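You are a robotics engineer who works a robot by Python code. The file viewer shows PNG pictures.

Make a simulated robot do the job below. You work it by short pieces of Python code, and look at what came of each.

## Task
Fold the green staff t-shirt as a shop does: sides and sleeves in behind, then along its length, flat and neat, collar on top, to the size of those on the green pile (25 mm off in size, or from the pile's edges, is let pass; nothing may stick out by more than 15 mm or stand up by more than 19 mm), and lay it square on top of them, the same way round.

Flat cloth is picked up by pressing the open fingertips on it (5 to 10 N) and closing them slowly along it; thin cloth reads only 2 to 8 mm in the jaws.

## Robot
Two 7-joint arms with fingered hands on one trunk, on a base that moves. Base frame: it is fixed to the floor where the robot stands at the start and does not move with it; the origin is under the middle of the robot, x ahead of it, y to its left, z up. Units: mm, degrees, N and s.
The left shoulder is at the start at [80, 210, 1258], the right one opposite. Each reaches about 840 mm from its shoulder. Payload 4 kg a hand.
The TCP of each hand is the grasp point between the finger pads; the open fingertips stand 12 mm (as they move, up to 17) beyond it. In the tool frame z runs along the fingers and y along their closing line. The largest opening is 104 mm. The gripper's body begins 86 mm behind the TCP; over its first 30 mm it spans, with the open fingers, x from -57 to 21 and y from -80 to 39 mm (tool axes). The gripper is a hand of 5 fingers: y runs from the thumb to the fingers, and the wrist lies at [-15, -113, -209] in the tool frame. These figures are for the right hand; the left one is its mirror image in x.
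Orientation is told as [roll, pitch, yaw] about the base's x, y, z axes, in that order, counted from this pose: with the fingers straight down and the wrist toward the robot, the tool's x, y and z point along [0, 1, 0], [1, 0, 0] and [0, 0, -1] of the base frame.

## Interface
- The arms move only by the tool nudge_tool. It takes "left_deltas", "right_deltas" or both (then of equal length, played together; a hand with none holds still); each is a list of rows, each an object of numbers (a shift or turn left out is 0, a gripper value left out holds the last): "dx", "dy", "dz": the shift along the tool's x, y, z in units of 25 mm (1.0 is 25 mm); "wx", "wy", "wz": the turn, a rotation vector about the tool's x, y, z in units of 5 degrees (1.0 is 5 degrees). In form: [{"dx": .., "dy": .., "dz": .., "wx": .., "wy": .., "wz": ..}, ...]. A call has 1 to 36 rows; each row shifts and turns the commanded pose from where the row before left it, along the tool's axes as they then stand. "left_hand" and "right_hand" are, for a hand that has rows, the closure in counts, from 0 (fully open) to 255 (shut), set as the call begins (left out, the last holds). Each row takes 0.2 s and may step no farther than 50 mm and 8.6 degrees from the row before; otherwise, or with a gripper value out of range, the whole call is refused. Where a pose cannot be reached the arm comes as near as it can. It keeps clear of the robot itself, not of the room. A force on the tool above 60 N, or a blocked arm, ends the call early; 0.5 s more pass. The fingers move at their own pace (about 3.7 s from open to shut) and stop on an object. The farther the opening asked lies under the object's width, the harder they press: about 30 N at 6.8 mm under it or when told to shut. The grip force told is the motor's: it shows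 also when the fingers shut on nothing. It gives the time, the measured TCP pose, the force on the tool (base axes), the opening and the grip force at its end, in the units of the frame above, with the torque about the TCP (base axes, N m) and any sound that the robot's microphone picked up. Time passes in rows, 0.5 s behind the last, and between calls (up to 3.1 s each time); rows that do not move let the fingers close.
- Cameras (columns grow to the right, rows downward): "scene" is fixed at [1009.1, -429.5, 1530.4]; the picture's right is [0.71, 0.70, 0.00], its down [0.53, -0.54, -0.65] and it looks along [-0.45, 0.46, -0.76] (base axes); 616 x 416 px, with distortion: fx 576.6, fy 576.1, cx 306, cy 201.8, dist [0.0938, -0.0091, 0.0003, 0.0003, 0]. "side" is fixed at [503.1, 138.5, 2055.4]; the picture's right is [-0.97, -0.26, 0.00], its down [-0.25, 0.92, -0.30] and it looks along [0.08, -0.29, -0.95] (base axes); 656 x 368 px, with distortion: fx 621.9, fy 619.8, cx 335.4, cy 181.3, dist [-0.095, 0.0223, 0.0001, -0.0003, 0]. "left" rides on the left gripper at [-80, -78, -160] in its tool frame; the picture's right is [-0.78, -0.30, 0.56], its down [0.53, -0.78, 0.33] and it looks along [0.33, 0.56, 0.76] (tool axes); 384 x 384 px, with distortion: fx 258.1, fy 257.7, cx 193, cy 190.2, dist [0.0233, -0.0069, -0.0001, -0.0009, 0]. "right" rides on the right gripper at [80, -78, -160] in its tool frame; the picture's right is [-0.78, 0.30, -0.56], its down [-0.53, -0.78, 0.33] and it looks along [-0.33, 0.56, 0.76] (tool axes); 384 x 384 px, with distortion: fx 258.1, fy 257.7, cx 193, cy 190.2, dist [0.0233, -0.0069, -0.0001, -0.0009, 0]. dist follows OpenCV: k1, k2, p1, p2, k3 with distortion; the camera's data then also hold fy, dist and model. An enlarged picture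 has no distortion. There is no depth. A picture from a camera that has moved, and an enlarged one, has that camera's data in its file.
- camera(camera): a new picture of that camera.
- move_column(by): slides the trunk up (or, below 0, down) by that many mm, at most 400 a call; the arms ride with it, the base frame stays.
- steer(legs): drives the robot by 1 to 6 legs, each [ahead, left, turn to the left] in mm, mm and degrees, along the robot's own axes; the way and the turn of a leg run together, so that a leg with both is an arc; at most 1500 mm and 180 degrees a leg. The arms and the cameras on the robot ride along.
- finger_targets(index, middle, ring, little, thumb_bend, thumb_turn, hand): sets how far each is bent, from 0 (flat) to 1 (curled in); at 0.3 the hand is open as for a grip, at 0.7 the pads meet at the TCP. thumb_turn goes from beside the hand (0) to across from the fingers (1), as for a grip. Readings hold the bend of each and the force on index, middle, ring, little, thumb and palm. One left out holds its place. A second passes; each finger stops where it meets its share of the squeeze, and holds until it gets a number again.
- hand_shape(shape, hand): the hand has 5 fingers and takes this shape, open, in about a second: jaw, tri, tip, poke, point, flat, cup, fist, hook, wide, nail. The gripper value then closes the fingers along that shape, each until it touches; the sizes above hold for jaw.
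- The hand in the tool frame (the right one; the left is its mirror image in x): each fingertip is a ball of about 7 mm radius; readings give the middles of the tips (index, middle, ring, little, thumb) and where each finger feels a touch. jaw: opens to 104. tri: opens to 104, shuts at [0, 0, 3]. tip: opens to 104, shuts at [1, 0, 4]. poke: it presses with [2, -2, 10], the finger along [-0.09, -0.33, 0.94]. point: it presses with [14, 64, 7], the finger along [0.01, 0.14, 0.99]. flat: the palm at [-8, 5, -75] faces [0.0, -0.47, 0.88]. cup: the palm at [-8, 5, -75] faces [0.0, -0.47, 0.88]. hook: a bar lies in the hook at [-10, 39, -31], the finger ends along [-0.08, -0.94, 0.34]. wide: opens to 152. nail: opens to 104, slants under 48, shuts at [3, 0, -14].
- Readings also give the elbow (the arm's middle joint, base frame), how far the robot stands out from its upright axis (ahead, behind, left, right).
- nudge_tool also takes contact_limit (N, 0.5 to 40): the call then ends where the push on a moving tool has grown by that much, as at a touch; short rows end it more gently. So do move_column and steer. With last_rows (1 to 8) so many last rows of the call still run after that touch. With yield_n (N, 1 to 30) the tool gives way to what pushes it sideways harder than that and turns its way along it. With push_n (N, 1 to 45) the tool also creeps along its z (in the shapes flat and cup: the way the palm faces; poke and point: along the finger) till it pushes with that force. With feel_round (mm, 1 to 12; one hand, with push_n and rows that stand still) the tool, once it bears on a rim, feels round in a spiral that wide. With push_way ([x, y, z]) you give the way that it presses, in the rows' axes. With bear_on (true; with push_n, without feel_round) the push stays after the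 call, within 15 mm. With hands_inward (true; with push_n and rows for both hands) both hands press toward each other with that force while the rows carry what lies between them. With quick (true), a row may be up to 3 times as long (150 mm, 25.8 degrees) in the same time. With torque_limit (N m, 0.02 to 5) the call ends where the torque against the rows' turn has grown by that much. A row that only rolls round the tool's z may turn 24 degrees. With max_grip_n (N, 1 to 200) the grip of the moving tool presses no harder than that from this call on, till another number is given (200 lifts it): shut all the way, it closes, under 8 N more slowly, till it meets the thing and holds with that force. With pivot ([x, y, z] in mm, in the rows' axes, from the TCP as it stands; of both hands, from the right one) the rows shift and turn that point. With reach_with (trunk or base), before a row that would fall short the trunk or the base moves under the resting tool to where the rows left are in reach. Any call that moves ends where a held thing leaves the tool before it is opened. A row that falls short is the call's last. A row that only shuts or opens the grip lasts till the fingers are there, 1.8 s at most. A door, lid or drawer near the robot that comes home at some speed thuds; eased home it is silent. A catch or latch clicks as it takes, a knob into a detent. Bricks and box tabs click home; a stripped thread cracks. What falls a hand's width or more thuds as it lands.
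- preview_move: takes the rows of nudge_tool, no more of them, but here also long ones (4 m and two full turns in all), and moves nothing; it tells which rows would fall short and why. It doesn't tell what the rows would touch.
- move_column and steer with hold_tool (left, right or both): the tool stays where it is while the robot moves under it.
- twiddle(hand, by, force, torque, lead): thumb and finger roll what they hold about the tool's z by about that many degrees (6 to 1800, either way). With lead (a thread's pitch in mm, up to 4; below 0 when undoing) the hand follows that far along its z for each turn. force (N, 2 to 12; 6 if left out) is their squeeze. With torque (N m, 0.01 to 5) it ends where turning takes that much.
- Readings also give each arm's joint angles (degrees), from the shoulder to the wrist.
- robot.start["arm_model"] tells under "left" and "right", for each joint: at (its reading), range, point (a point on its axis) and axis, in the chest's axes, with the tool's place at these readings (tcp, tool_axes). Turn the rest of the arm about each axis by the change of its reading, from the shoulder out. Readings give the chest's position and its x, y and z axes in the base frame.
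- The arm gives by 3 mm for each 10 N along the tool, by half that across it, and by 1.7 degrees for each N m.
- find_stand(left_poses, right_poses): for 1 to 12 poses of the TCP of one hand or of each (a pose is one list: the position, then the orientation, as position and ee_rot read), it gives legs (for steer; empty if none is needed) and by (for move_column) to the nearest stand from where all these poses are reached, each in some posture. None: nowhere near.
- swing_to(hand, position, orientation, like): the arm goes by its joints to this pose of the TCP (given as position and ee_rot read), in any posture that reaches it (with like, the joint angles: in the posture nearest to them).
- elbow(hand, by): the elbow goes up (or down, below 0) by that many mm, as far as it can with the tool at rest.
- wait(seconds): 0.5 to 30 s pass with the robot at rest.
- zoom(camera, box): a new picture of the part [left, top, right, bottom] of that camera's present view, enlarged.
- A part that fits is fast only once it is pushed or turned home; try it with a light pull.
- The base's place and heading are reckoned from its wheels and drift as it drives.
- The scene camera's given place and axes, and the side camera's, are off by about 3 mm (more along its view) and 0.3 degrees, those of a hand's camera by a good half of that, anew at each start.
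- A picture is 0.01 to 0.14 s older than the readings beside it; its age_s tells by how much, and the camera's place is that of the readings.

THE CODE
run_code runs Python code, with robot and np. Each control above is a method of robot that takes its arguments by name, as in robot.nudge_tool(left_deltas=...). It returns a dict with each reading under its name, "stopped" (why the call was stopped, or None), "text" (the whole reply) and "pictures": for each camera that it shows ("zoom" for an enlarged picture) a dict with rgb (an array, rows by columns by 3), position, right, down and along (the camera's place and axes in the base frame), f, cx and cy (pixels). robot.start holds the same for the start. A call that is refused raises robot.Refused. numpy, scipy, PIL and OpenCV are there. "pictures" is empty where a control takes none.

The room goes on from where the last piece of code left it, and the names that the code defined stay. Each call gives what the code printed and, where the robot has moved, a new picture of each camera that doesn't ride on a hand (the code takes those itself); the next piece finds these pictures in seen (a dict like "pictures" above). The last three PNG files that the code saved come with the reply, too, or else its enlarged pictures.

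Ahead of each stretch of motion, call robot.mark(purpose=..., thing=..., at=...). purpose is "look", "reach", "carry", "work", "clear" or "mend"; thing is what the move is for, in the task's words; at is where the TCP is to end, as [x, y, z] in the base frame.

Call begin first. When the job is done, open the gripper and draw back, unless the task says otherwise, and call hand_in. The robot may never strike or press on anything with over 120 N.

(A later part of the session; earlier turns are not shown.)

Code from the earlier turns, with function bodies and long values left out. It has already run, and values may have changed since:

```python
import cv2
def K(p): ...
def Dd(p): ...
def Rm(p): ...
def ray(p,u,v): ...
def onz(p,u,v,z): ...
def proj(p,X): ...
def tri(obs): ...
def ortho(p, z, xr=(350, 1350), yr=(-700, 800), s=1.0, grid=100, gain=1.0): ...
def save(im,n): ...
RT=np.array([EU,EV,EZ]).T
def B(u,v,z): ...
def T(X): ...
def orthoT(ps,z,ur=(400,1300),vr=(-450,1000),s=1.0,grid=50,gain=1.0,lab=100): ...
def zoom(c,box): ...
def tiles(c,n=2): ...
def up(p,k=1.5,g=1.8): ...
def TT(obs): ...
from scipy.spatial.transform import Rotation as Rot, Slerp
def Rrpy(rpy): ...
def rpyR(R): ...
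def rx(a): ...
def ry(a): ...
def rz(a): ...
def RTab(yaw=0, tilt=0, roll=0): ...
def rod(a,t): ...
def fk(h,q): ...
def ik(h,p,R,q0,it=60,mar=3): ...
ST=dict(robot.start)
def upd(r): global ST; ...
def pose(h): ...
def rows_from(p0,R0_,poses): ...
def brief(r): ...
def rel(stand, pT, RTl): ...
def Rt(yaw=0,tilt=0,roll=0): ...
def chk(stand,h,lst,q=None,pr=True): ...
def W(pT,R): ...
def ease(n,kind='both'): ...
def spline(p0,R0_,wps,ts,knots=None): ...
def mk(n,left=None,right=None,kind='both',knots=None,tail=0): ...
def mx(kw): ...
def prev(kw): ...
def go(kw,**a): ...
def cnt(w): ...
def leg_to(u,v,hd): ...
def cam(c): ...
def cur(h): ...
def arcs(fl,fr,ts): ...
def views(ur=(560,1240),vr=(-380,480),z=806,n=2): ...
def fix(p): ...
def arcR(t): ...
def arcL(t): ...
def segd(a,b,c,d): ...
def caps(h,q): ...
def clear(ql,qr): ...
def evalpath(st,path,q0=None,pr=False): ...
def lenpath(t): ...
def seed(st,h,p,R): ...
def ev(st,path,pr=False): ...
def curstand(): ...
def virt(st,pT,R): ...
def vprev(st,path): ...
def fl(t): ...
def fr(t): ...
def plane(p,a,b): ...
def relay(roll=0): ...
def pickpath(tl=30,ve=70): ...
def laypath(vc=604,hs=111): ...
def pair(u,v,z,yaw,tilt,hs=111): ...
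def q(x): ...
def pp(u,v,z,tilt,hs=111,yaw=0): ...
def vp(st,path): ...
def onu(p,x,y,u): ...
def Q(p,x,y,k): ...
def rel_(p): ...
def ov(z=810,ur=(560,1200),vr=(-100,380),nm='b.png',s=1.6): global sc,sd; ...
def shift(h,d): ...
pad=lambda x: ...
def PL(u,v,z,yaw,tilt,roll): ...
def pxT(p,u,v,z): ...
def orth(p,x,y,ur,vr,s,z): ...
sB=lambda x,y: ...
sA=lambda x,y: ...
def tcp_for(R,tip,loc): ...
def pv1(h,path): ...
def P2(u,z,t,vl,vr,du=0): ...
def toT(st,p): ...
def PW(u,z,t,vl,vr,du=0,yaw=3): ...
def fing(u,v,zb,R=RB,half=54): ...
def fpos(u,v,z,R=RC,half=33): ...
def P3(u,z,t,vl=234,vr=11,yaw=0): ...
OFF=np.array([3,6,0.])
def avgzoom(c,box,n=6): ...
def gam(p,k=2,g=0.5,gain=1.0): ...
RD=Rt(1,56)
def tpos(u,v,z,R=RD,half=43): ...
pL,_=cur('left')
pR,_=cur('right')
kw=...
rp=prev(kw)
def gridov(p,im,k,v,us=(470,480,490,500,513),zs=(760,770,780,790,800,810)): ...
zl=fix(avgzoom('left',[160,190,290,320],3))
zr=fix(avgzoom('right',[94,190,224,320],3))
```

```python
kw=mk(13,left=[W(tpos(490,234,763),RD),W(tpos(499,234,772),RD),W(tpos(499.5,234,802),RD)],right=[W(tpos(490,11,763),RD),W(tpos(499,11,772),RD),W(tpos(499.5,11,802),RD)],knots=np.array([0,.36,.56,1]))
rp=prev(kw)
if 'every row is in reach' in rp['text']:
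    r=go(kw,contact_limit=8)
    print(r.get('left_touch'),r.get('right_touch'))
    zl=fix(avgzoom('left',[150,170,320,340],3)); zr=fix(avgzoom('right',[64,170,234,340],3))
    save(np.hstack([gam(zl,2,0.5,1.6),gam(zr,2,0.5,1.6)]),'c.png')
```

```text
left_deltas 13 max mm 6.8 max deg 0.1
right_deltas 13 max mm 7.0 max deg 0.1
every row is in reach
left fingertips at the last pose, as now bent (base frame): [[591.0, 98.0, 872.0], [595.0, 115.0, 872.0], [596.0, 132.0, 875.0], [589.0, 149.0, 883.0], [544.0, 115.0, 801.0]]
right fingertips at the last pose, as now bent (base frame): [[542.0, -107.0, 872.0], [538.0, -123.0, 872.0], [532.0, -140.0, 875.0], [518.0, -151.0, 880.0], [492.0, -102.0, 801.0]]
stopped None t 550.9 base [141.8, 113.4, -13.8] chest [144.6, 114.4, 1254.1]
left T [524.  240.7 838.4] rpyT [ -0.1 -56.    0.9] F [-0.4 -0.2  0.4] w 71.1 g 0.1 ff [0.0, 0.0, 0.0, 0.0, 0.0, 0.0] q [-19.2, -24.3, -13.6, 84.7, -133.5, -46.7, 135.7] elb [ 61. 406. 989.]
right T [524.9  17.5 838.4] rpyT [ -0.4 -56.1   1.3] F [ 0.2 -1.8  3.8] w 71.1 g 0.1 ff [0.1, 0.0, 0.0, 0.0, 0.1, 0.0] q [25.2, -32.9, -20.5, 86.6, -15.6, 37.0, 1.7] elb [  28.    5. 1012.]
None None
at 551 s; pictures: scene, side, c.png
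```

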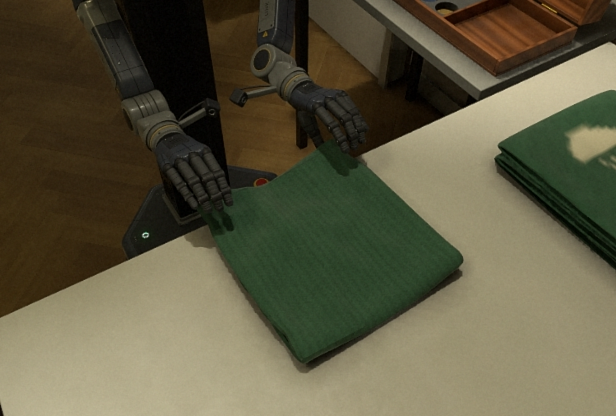

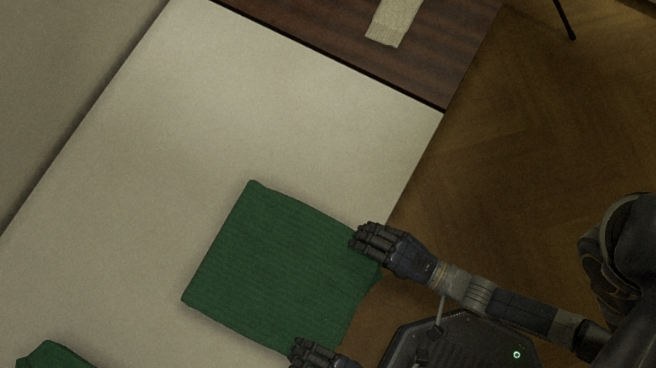

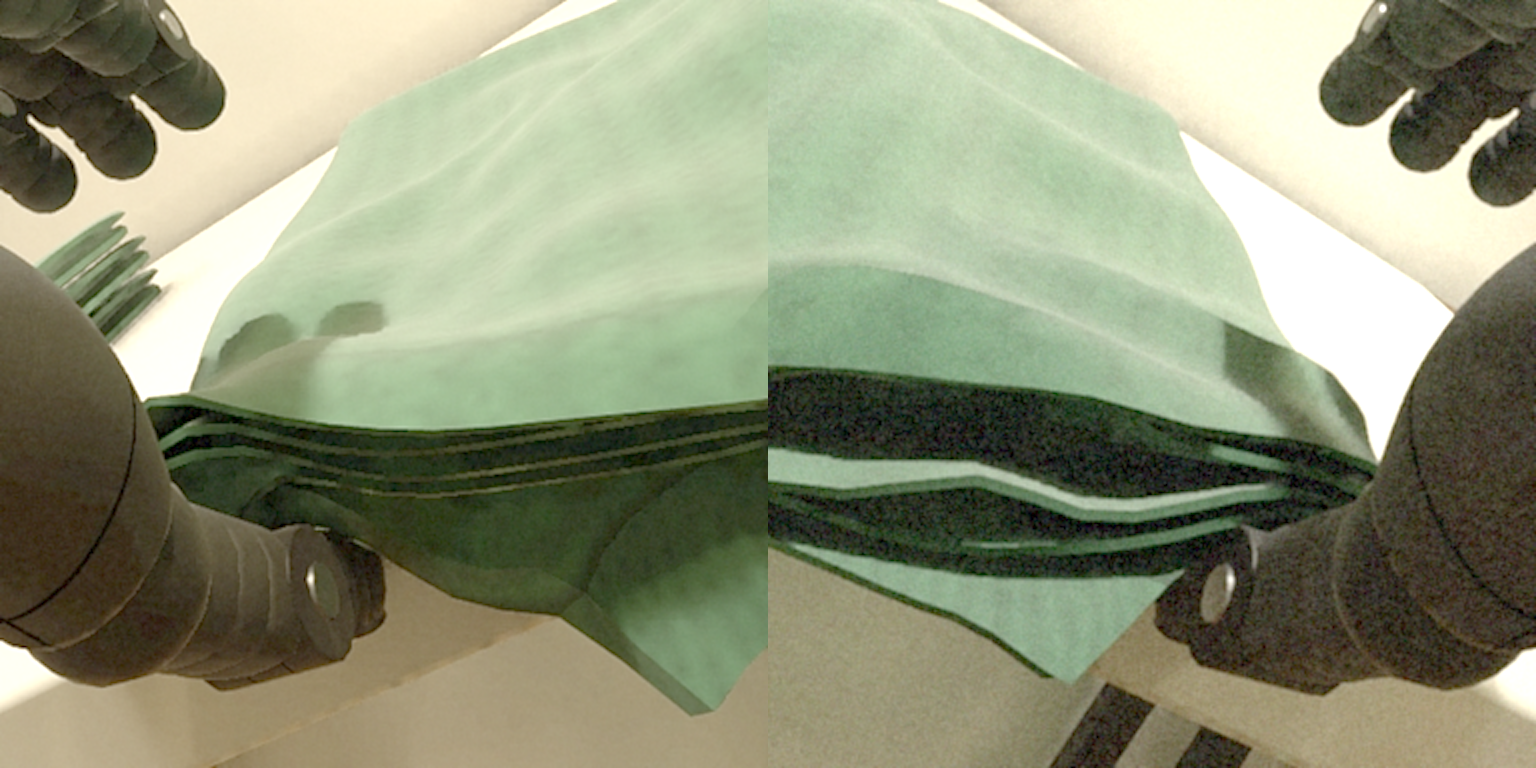

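```python
import inspect
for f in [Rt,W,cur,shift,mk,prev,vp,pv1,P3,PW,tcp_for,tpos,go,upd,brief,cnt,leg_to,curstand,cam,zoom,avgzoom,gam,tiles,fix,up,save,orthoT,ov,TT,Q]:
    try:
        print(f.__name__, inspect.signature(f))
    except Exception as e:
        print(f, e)
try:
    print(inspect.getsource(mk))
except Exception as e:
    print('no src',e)
print(OFF, curstand())
for h in ['left','right']:
    p,R=cur(h); print(h,p,T(p),R.round(3))
```

```text
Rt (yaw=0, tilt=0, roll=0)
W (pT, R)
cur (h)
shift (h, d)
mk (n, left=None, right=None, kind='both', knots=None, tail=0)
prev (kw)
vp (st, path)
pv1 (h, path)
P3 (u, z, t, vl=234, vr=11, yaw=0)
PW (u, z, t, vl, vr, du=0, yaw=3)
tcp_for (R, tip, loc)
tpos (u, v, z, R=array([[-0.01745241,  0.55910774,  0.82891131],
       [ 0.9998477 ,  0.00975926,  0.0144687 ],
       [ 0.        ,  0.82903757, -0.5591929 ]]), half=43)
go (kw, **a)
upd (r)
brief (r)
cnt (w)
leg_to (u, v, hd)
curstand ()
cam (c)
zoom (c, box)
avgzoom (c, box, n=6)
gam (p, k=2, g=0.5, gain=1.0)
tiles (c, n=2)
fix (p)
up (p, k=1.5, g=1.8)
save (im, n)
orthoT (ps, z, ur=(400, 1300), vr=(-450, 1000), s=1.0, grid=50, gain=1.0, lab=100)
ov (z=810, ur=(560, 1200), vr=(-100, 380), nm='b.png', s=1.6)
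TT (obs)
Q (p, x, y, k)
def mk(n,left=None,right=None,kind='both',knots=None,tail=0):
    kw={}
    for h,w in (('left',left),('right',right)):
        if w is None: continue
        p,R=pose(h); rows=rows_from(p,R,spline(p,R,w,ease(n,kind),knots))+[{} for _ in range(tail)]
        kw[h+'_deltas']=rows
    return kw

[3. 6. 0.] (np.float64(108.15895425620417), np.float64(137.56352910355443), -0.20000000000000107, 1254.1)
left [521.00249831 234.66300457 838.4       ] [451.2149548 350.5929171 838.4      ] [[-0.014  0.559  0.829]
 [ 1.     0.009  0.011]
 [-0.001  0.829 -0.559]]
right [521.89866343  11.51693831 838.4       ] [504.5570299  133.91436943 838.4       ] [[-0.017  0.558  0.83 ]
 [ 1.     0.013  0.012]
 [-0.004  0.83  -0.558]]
at 551 s; pictures: none, as the robot has not moved
```

```python
from PIL import Image
a=cam('scene'); b=cam('side'); l=cam('left'); r_=cam('right')
Image.fromarray(a['rgb']).resize((1232,832),Image.LANCZOS).save('a.png')
Image.fromarray(b['rgb']).resize((1312,736),Image.LANCZOS).save('b.png')
Image.fromarray(np.hstack([l['rgb'],r_['rgb']])).resize((1536,768),Image.LANCZOS).save('c.png')
```

```text
at 551 s; pictures: a.png, b.png, c.png
```

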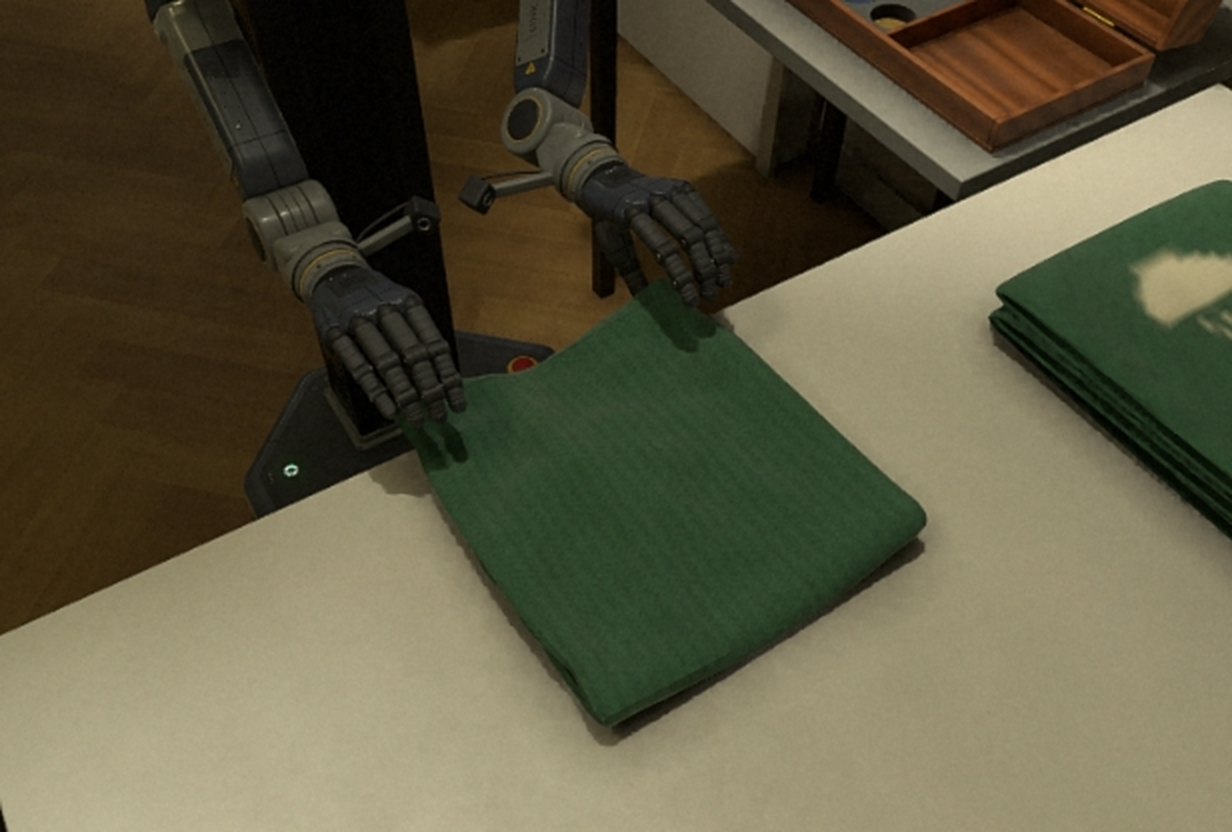

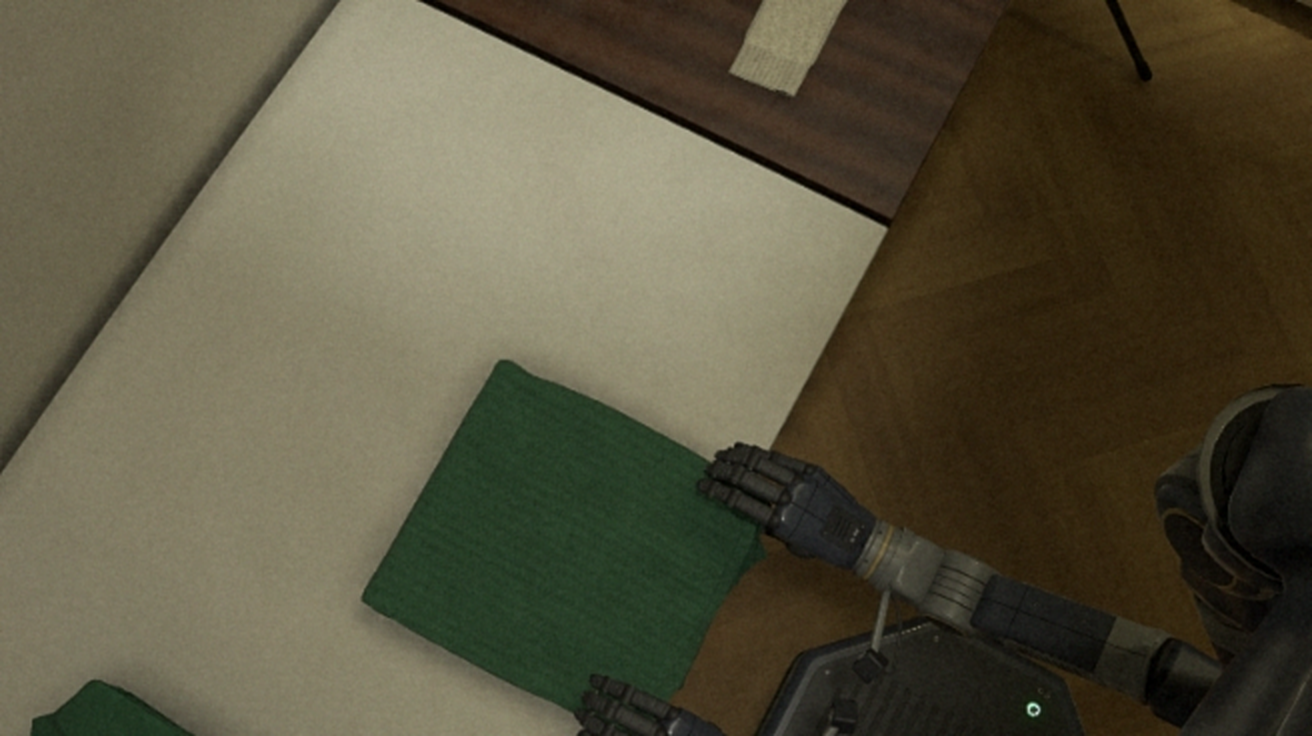

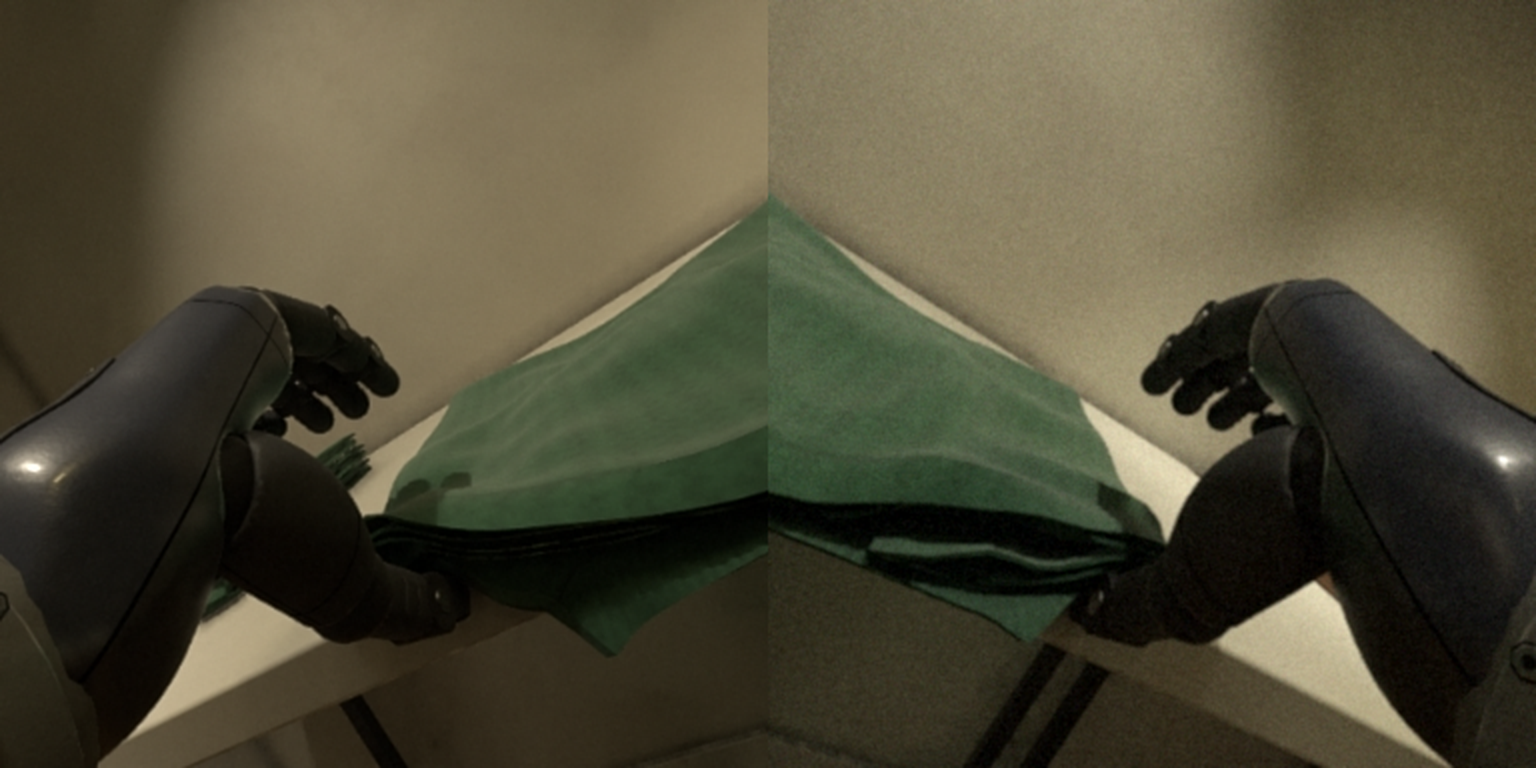

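```python
d=-33*RD[:,1]
wl,wr=shift('left',d),shift('right',d)
robot.mark(purpose='reach',thing='green staff t-shirt (open end of the folded packet)',at=wl[0].tolist())
kw=mk(12,left=[wl],right=[wr],kind='lin',tail=5)
r=go(kw,left_hand=255,right_hand=255)
l=cam('left'); r_=cam('right')
save(np.hstack([gam(l,2,0.6),gam(r_,2,0.6)]),'c.png')
```

```text
stopped None t 554.6 base [141.8, 113.4, -13.8] chest [143.7, 114.5, 1254.2]
left T [506.1 240.1 814.7] rpyT [ -0.1 -56.6   0.9] F [1.1 1.8 8.4] w 0.0 g 30.1 ff [0.1, 0.0, 0.0, 0.0, 0.0, 0.1] q [-21.3, -24.1, -14.2, 78.8, -134.9, -53.0, 139.4] elb [ 64. 411. 988.]
right T [507.3  16.8 815. ] rpyT [ -0.1 -56.7   1. ] F [ 0.6 -2.8  9.1] w 0.0 g 30.3 ff [0.1, 0.0, 0.0, 0.0, 0.0, 0.0] q [24.7, -32.9, -18.8, 80.8, -15.1, 43.5, 1.5] elb [  28.    4. 1013.]
at 555 s; pictures: scene, side, c.png
```

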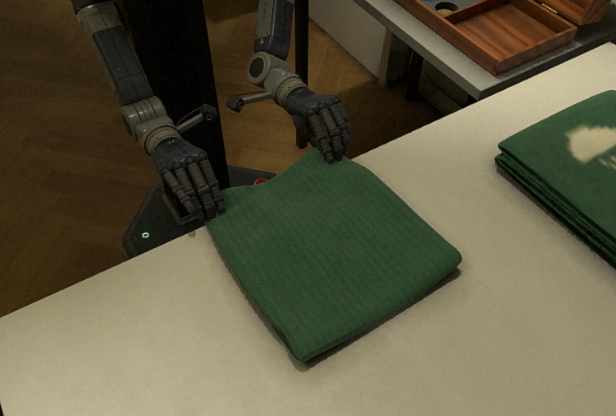

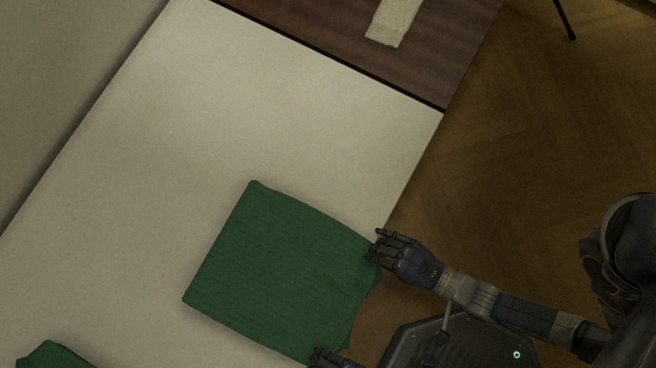

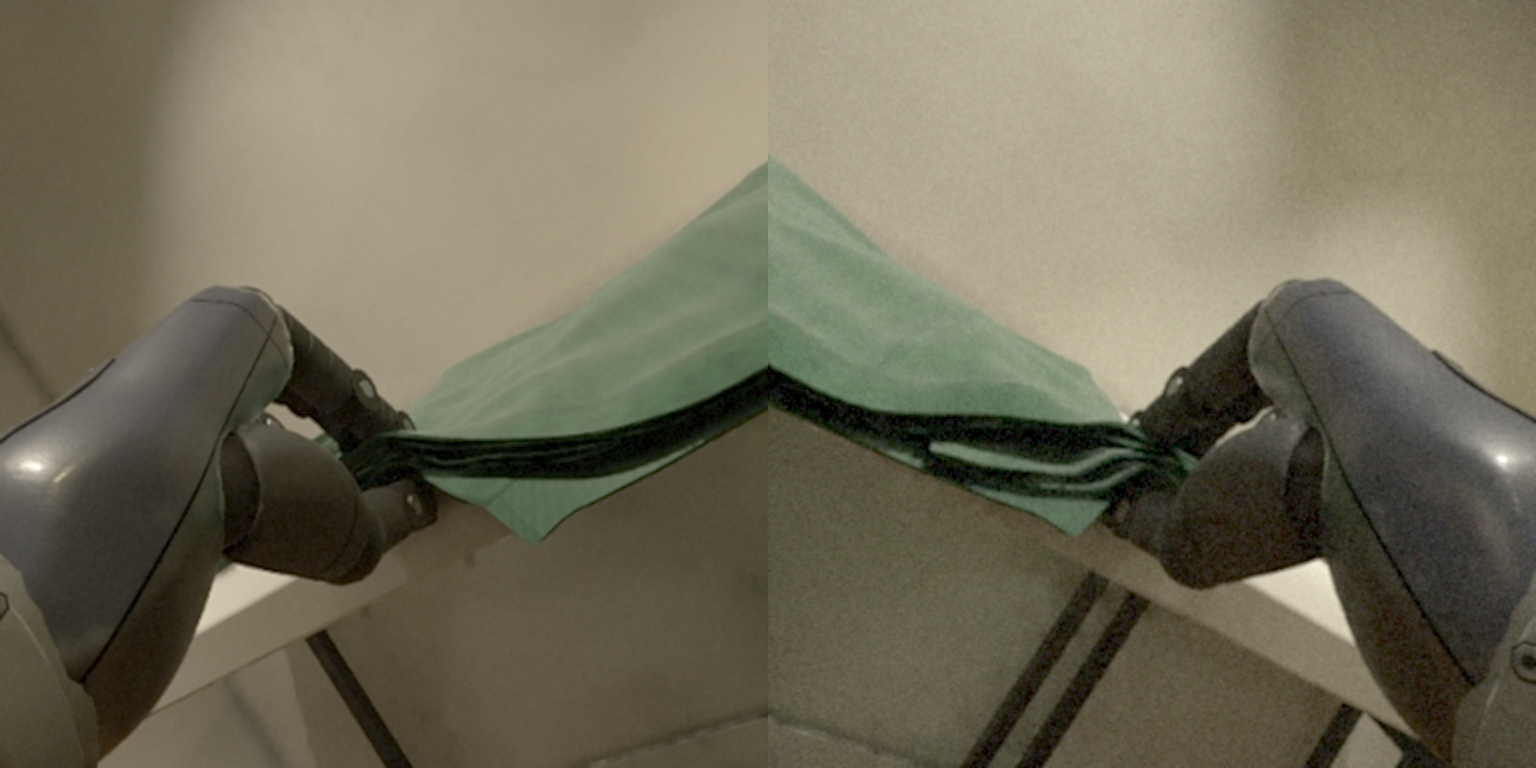

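```python
zl=avgzoom('left',(130,170,300,300)); zr=avgzoom('right',(84,170,254,300))
print(zl['rgb'].shape)
save(gam(zl,1.6,0.5),'a.png'); save(gam(zr,1.6,0.5),'b.png')
```

```text
(384, 384, 3)
at 555 s; pictures: a.png, b.png
```

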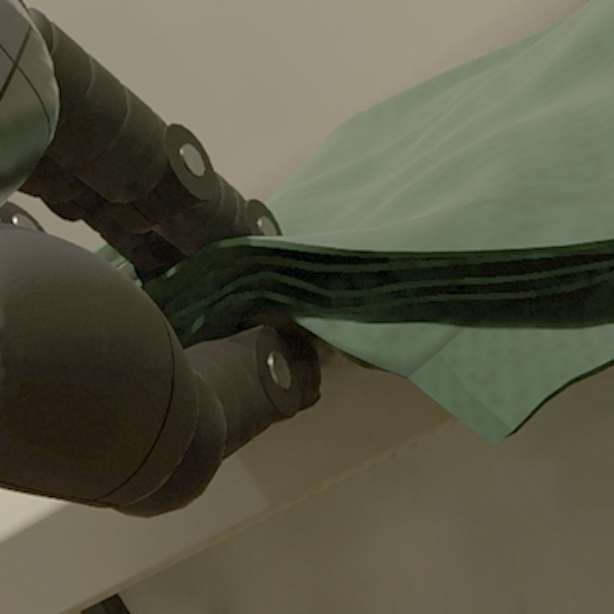

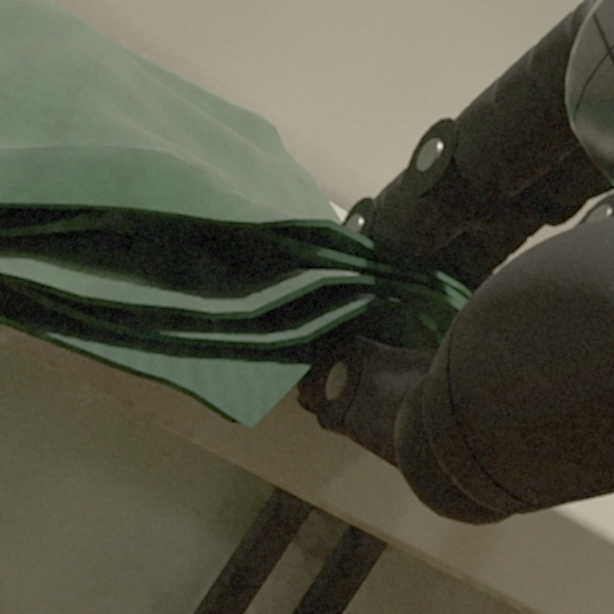

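```python
pa=[P3(490,820,50,vl=234,vr=11,yaw=0),P3(450,824,32,vl=235,vr=10,yaw=0)]
L=[W(*p[0]) for p in pa]; Rr=[W(*p[1]) for p in pa]
kw=mk(12,left=L,right=Rr)
rp=prev(kw)
if 'every row is in reach' in rp['text']:
    robot.mark(purpose='work',thing='green staff t-shirt (turn the packet print side up)',at=L[-1][0].tolist())
    r=go(kw)
    l=cam('left'); r_=cam('right')
    save(np.hstack([gam(l,2,0.6),gam(r_,2,0.6)]),'c.png')
    zl=avgzoom('left',(130,170,300,300)); zr=avgzoom('right',(84,170,254,300))
    save(np.hstack([gam(zl,2,0.5),gam(zr,2,0.5)]),'a.png')
```

```text
left_deltas 12 max mm 6.1 max deg 2.8
right_deltas 12 max mm 6.2 max deg 2.8
every row is in reach
left fingertips at the last pose, as now bent (base frame): [[503.0, 119.0, 821.0], [507.0, 135.0, 820.0], [504.0, 155.0, 821.0], [502.0, 169.0, 833.0], [489.0, 128.0, 813.0]]
right fingertips at the last pose, as now bent (base frame): [[452.0, -86.0, 820.0], [447.0, -103.0, 818.0], [437.0, -118.0, 821.0], [459.0, -139.0, 852.0], [434.0, -88.0, 812.0]]
stopped None t 558.3 base [141.8, 113.4, -13.8] chest [144.0, 114.3, 1253.8]
left T [452.8 240.6 821. ] rpyT [  0.  -31.6  -0. ] F [ 0.2 -0.5  1.4] w 0.0 g 30.1 ff [0.0, 0.0, 0.0, 0.0, 0.0, 0.0] q [5.1, -42.2, -23.0, 105.0, -110.6, -18.1, 101.5] elb [ -21.  344. 1044.]
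right T [452.1  16.5 821.7] rpyT [ -0.  -31.3   0.1] F [ 1.3 -0.1  3.5] w 0.0 g 29.7 ff [0.0, 0.1, 0.0, 0.0, 0.0, 0.0] q [19.3, -47.0, -18.0, 107.3, -15.7, 5.8, 0.9] elb [ -28.    7. 1063.]
at 558 s; pictures: scene, side, c.png, a.png
```

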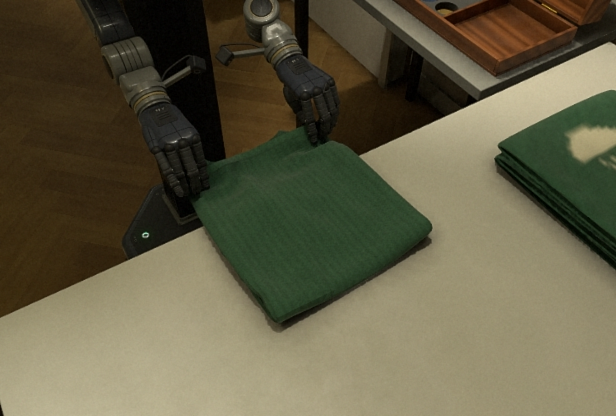

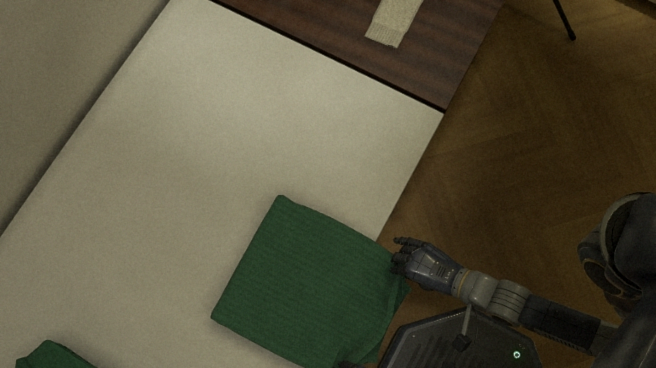

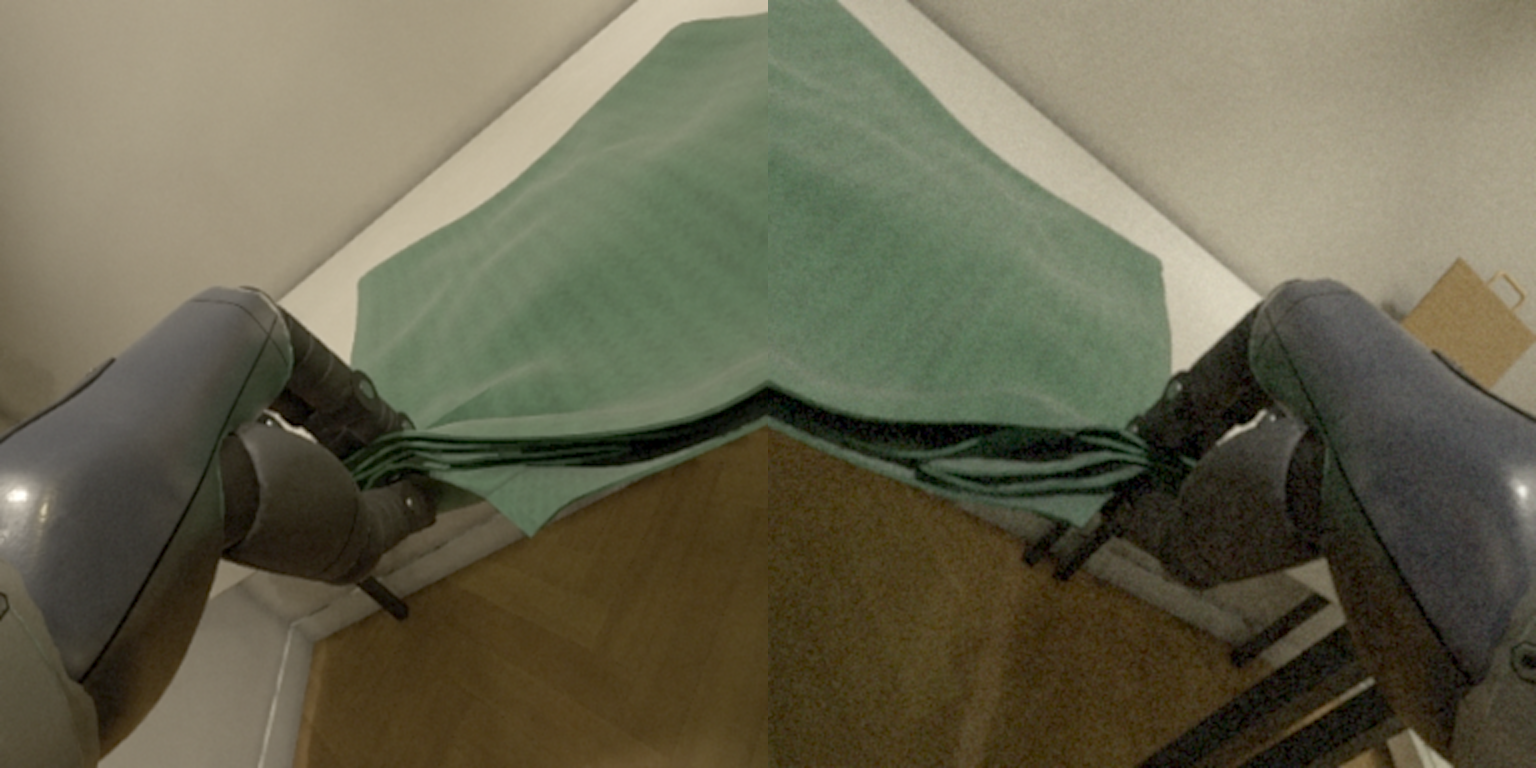

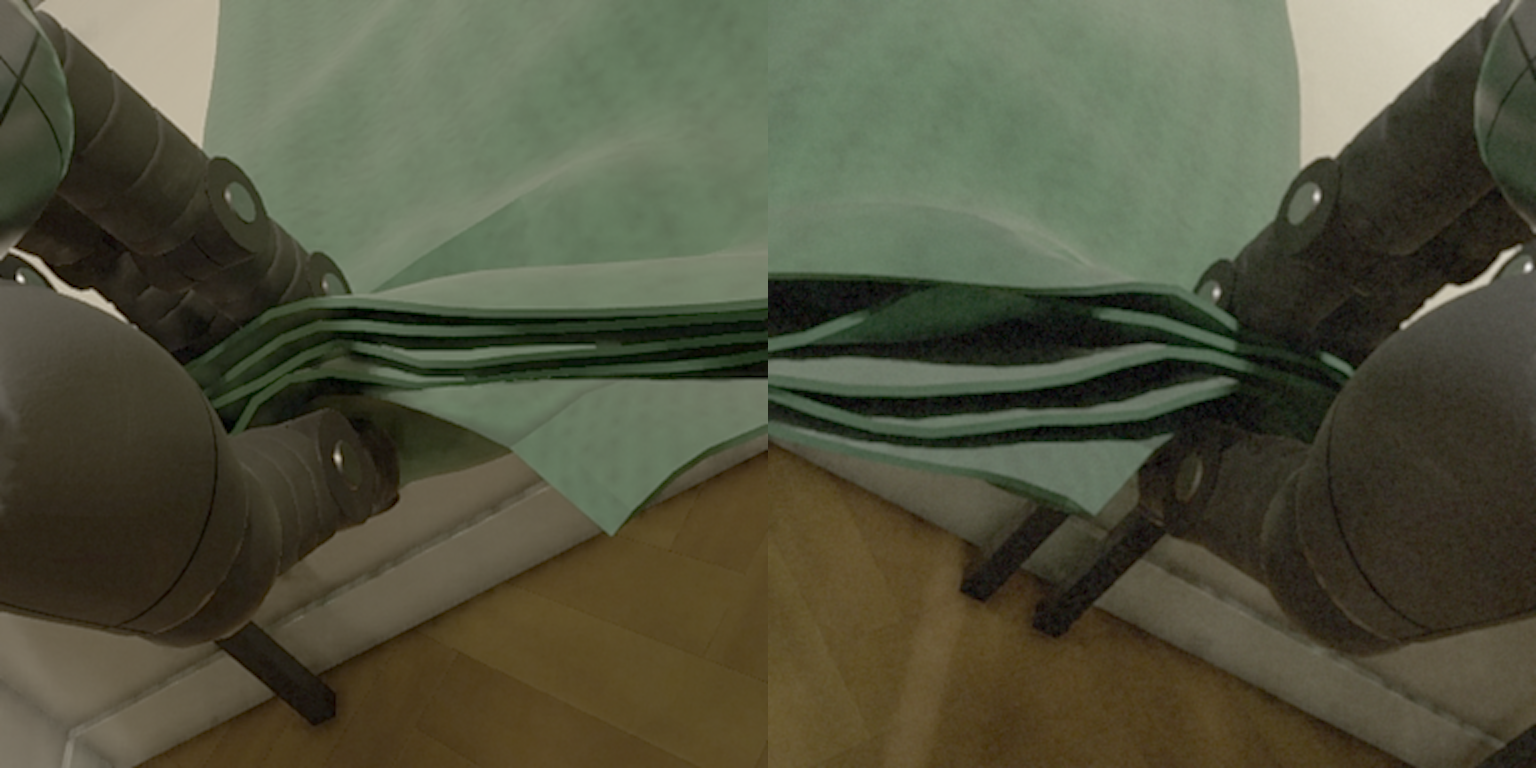

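```python
pa=[P3(402,842,24,235,10),P3(436,892,14,235,10),P3(510,915,4,235,10),P3(590,906,-4,235,10)]
L=[W(*p[0]) for p in pa]; Rr=[W(*p[1]) for p in pa]
kw=mk(30,left=L,right=Rr)
rp=prev(kw)
if 'every row is in reach' in rp['text']:
    robot.mark(purpose='work',thing='green staff t-shirt (turn the packet print side up)',at=L[-1][0].tolist())
    r=go(kw)
    l=cam('left'); r_=cam('right')
    save(np.hstack([gam(l,2,0.6),gam(r_,2,0.6)]),'c.png')
    z=avgzoom('scene',(170,60,440,330),4); save(gam(z,2,0.6),'a.png')
```

```text
left_deltas 30 max mm 13.9 max deg 2.0
right_deltas 30 max mm 13.8 max deg 2.0
right hand would fall short: row 19, 23, 26, 28, 29 (row 19: joint 5 at its end (1 is at the shoulder); short by 7.0 mm and 1.0 degrees; another posture of the arm reaches the last pose; with reach_with the robot looks for a place from which the rows are in reach)
left fingertips at the last pose, as now bent (base frame): [[636.0, 87.0, 901.0], [641.0, 106.0, 900.0], [640.0, 122.0, 906.0], [646.0, 135.0, 918.0], [621.0, 97.0, 904.0]]
right fingertips at the last pose, as now bent (base frame): [[584.0, -119.0, 902.0], [581.0, -136.0, 900.0], [573.0, -152.0, 905.0], [607.0, -176.0, 915.0], [567.0, -121.0, 904.0]]
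at 558 s; pictures: scene, side
```

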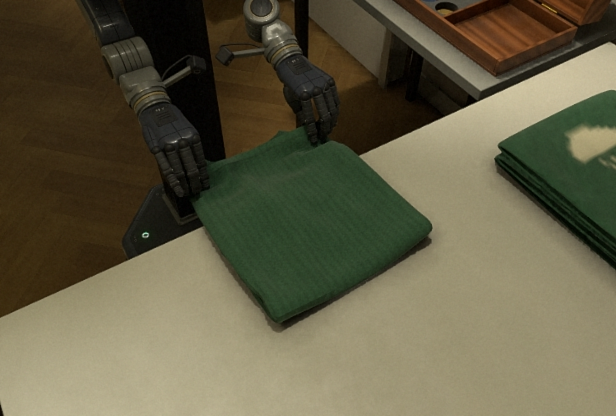

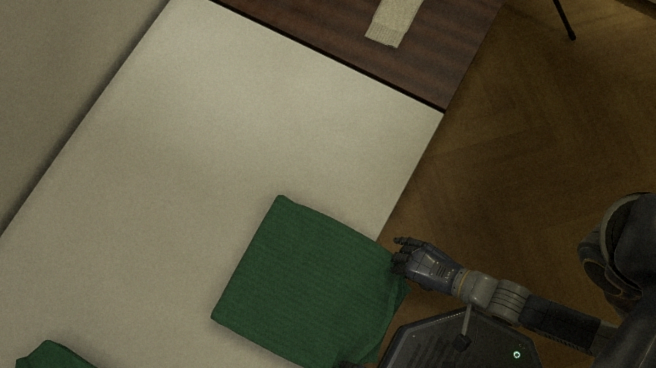

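```python
print([ (j['range']) for j in robot.start['arm_model']['right']['joints']] if 'joints' in robot.start['arm_model']['right'] else robot.start['arm_model']['right'])
def tryp(pa,n,kind='both'):
    L=[W(*p[0]) for p in pa]; Rr=[W(*p[1]) for p in pa]
    kw=mk(n,left=L,right=Rr,kind=kind)
    try: rp=robot.preview_move(**kw)
    except robot.Refused as e: return 'REF '+str(e)[:100],kw
    return ' | '.join(l for l in rp['text'].split('\n') if 'fingertips' not in l)[:300],kw
for nm,ts in [('a',(24,14,4,-4)),('b',(15,5,-2,-6)),('c',(8,0,-4,-8)),('d',(30,28,24,15)),('e',(20,20,10,0))]:
    for n in (16,24,34):
        pa=[P3(402,842,ts[0],235,10),P3(436,892,ts[1],235,10),P3(510,915,ts[2],235,10),P3(590,906,ts[3],235,10)]
        print(nm,n,tryp(pa,n)[0])
```

```text
{'at': [85.82, 25.57, -71.27, 141.07, 30.1, -106.16, 11.81], 'range': [[-107.0, 107.0], [-66.0, 124.0], [-147.0, 147.0], [2.0, 147.0], [-164.0, 164.0], [-115.0, 115.0], [-172.0, 172.0]], 'point': [[77.3, -209.3, 70.4], [77.4, -209.3, 0.4], [80.4, -248.1, -80.8], [68.1, -334.2, -273.0], [108.4, -306.4, -188.0], [226.9, -266.2, -26.9], [269.2, -266.2, -82.6]], 'axis': [[0.0021, -0.0005, -1.0], [-0.9973, -0.0729, -0.002], [0.0333, -0.4309, -0.9018], [-0.2588, -0.8752, 0.4087], [0.5806, 0.1972, 0.7899], [0.1633, -0.9787, 0.1243], [0.6045, -0.0003, -0.7966]], 'slides': [False, False, False, False, False, False, False], 'tcp': [341.0, -251.3, -235.7], 'tool_axes': [[-0.0002, 1.0, -0.0005], [1.0, 0.0002, 0.0034], [0.0034, -0.0005, -1.0]]}
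a 16 right hand would fall short: row 10, 12, 14, 15, 16 (row 10: joint 5 at its end (1 is at the shoulder); short by 7.0 mm and 1.0 degrees; another posture of the arm reaches the last pose; with reach_with the robot looks for a place from which the rows are in reach)
a 24 right hand would fall short: row 18, 21, 22, 23, 24 (row 18: joint 5, 7 at its end (1 is at the shoulder); short by 13.0 mm and 2.0 degrees; another posture of the arm reaches the last pose; with reach_with the robot looks for a place from which the rows are in reach)
a 34 right hand would fall short: row 25, 28, 30, 31, 32, 34 (row 25: joint 5, 7 at its end (1 is at the shoulder); short by 10.0 mm and 1.0 degrees; another posture of the arm reaches the last pose; with reach_with the robot looks for a place from which the rows are in reach)
b 16 right hand would fall short: row 11, 13, 15, 16 (row 11: joint 5, 7 at its end (1 is at the shoulder); short by 13.0 mm and 1.0 degrees; another posture of the arm reaches the last pose; with reach_with the robot looks for a place from which the rows are in reach)
b 24 every row is in reach
b 34 right hand would fall short: row 23, 26, 29, 30, 31, 32, 34 (row 23: joint 5, 7 at its end (1 is at the shoulder); short by 12.0 mm and 1.0 degrees; another posture of the arm reaches the last pose; with reach_with the robot looks for a place from which the rows are in reach)
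c 16 right hand would fall short: row 11, 13, 15, 16 (row 11: joint 5, 7 at its end (1 is at the shoulder); short by 19.0 mm and 1.0 degrees; another posture of the arm reaches the last pose; with reach_with the robot looks for a place from which the rows are in reach)
c 24 right hand would fall short: row 16, 18, 20, 21, 22, 23, 24 (row 16: joint 5, 7 at its end (1 is at the shoulder); short by 10.0 mm and 1.0 degrees; another posture of the arm reaches the last pose; with reach_with the robot looks for a place from which the rows are in reach)
c 34 every row is in reach
d 16 every row is in reach
d 24 every row is in reach
d 34 every row is in reach
e 16 right hand would fall short: row 11, 14 (row 11: joint 5 at its end (1 is at the shoulder); short by 8.0 mm and 1.0 degrees; another posture of the arm reaches the last pose; with reach_with the robot looks for a place from which the rows are in reach)
e 24 right hand would fall short: row 19, 22, 24 (row 19: joint 5, 7 at its end (1 is at the shoulder); short by 12.0 mm and 2.0 degrees; another posture of the arm reaches the last pose; with reach_with the robot looks for a place from which the rows are in reach)
e 34 right hand would fall short: row 27, 31, 33 (row 27: joint 5, 7 at its end (1 is at the shoulder); short by 9.0 mm and 1.0 degrees; another posture of the arm reaches the last pose; with reach_with the robot looks for a place from which the rows are in reach)
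at 558 s; pictures: scene, side
```

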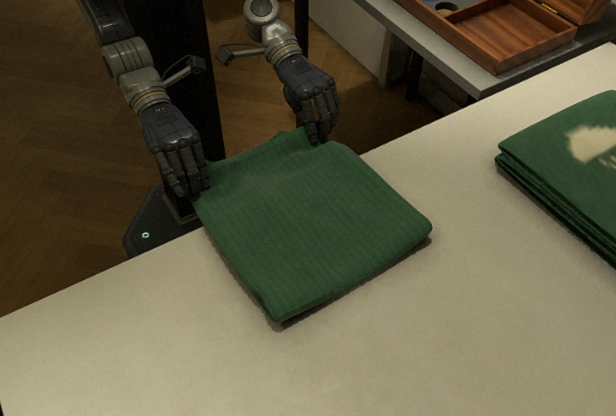

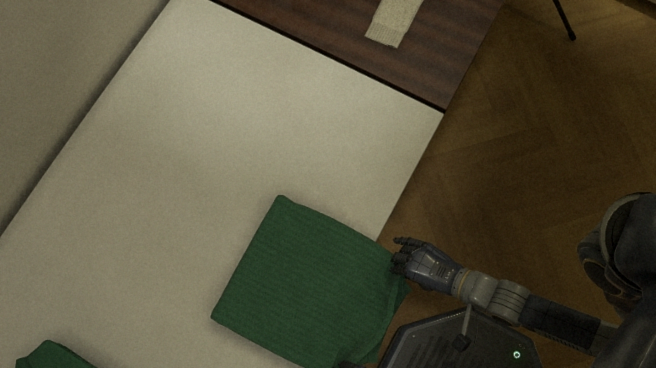

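```python
st=curstand(); qr=np.array(ST['right_joint angles']); ql=np.array(ST['left_joint angles'])
p,R,P,A=fk('right',qr); print('axes',A.round(2)); print(P.round(0), p, rel(st,*cur('right'))[0])
def sim(h,q,poses,pr=True):
    q=np.array(q,float); out=[]
    for pT,RTl in poses:
        a,Ra=rel(st,pT,RTl)
        for k in range(30):
            pp,RR,P,A=fk(h,q); e=np.r_[a-pp,200*Rot.from_matrix(Ra@RR.T).as_rotvec()]
            J=np.vstack([np.cross(A,pp-P).T,200*A.T]); dq=J.T@np.linalg.solve(J@J.T+25*np.eye(6),e); q=q+np.degrees(dq)
        out.append(q.copy())
    return np.array(out)
def posesT(h,pa,n):
    i=0 if h=='left' else 1
    p,R=cur(h); return spline(p,R,[w[i] for w in pa],ease(n,'both'))
for nm,ts in [('a',(24,14,4,-4)),('b',(15,5,-2,-6)),('d',(30,28,24,15))]:
    pa=[P3(402,842,ts[0],235,10),P3(436,892,ts[1],235,10),P3(510,915,ts[2],235,10),P3(590,906,ts[3],235,10)]
    print(nm); print(np.hstack([sim('right',qr,posesT('right',pa,24)),sim('left',ql,posesT('left',pa,24))]).round(0)[::2])
```

```text
axes [[ 0.   -0.   -1.  ]
 [-0.33 -0.94 -0.  ]
 [-0.69  0.24 -0.68]
 [-0.11 -0.97 -0.23]
 [ 0.89  0.   -0.46]
 [ 0.01 -1.    0.02]
 [ 0.93  0.   -0.37]]
[[  77. -209.   70.]
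 [  77. -209.    0.]
 [  15. -188.  -61.]
 [-144. -138. -191.]
 [ -49. -143. -218.]
 [ 132. -143. -311.]
 [ 197. -143. -337.]] [ 337.58988919 -127.33533185 -430.76448143] [ 334.5862507  -125.90221536 -432.1       ]
a
[[  19.  -49.  -18.  108.  -16.    6.    1.    4.  -44.  -23.  106. -111.
   -18.  102.]
 [  18.  -53.  -17.  111.  -16.    5.    1.    5.  -48.  -23.  109. -110.
   -17.   99.]
 [  17.  -56.  -17.  115.  -16.    2.    0.   10.  -54.  -24.  113. -108.
   -13.   93.]
 [  17.  -57.  -18.  120.  -17.   -6.   -0.   37.  -65.  -23.  118. -108.
    11.   76.]
 [  19.  -54.  -23.  127.  -18.  -22.   -2.   59.  -74.  -27.  125. -134.
    27.   84.]
 [  25.  -45.  -31.  131.  -19.  -40.   -3.   75.  -81.  -34.  129. -155.
    35.   87.]
 [  32.  -32.  -41.  130.  -20.  -57.   -2.   88.  -88.  -41.  128. -172.
    38.   87.]
 [  40.  -17.  -52.  126.  -18.  -72.    4.  100.  -94.  -46.  124. -188.
    38.   86.]
 [  43.   -2.  -60.  121.  -12.  -81.   13.  109.  -99.  -47.  119. -199.
    35.   87.]
 [  41.   10.  -61.  115.   -4.  -86.   22.  116. -102.  -47.  114. -208.
    31.   88.]
 [  37.   18.  -60.  110.    1.  -87.   26.  121. -104.  -45.  109. -215.
    28.   89.]
 [  35.   22.  -58.  106.    4.  -87.   27.  126. -106.  -43.  105. -221.
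    25.   91.]]
b
[[  19.  -49.  -18.  108.  -16.    5.    1.    5.  -44.  -23.  106. -110.
   -17.  101.]
 [  18.  -51.  -18.  111.  -16.    2.    1.   11.  -49.  -24.  109. -107.
   -13.   94.]
 [  18.  -54.  -18.  115.  -16.   -4.    0.   30.  -58.  -24.  113. -104.
     4.   79.]
 [  18.  -55.  -19.  120.  -17.  -14.   -0.   51.  -69.  -23.  118. -123.
    21.   81.]
 [  20.  -52.  -23.  126.  -18.  -28.   -2.   65.  -76.  -25.  124. -142.
    30.   86.]
 [  26.  -42.  -33.  131.  -20.  -50.   -3.   82.  -85.  -34.  129. -165.
    37.   88.]
 [  34.  -29.  -44.  130.  -20.  -68.   -1.   94.  -93.  -41.  128. -182.
    38.   87.]
 [  42.  -13.  -56.  126.  -16.  -82.    6.  105. -100.  -45.  124. -197.
    36.   86.]
 [  44.    4.  -63.  120.   -7.  -89.   18.  113. -104.  -45.  118. -208.
    32.   87.]
 [  40.   15.  -62.  114.    0.  -91.   25.  120. -106.  -44.  112. -215.
    28.   89.]
 [  36.   21.  -60.  109.    5.  -90.   27.  125. -108.  -42.  107. -222.
    25.   91.]
 [  34.   24.  -58.  105.    7.  -89.   29.  129. -108.  -40.  104. -227.
    22.   93.]]
d
[[  19.  -49.  -18.  108.  -16.    7.    1.    3.  -44.  -22.  106. -112.
   -20.  103.]
 [  18.  -53.  -16.  109.  -16.    9.    1.   -0.  -47.  -22.  107. -113.
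   -22.  105.]
 [  17.  -57.  -16.  112.  -16.   10.    0.   -2.  -50.  -22.  110. -114.
   -24.  106.]
 [  17.  -59.  -16.  115.  -16.    8.    0.    1.  -53.  -23.  113. -113.
   -21.  102.]
 [  17.  -58.  -19.  121.  -17.   -0.   -0.   16.  -57.  -26.  119. -106.
    -8.   86.]
 [  19.  -54.  -22.  125.  -17.  -10.   -1.   45.  -67.  -28.  123. -116.
    17.   78.]
 [  22.  -46.  -27.  126.  -18.  -21.   -1.   61.  -70.  -34.  124. -133.
    27.   84.]
 [  26.  -37.  -32.  125.  -18.  -31.   -1.   73.  -72.  -40.  124. -146.
    33.   86.]
 [  31.  -28.  -38.  123.  -18.  -41.    1.   84.  -74.  -45.  121. -157.
    36.   87.]
 [  35.  -19.  -44.  120.  -18.  -49.    5.   92.  -78.  -49.  118. -167.
    38.   88.]
 [  37.  -11.  -49.  116.  -17.  -55.    9.   99.  -80.  -51.  115. -174.
    38.   88.]
 [  38.   -5.  -51.  113.  -15.  -59.   13.  103.  -82.  -53.  112. -179.
    37.   88.]]
at 558 s; pictures: none, as the robot has not moved
```

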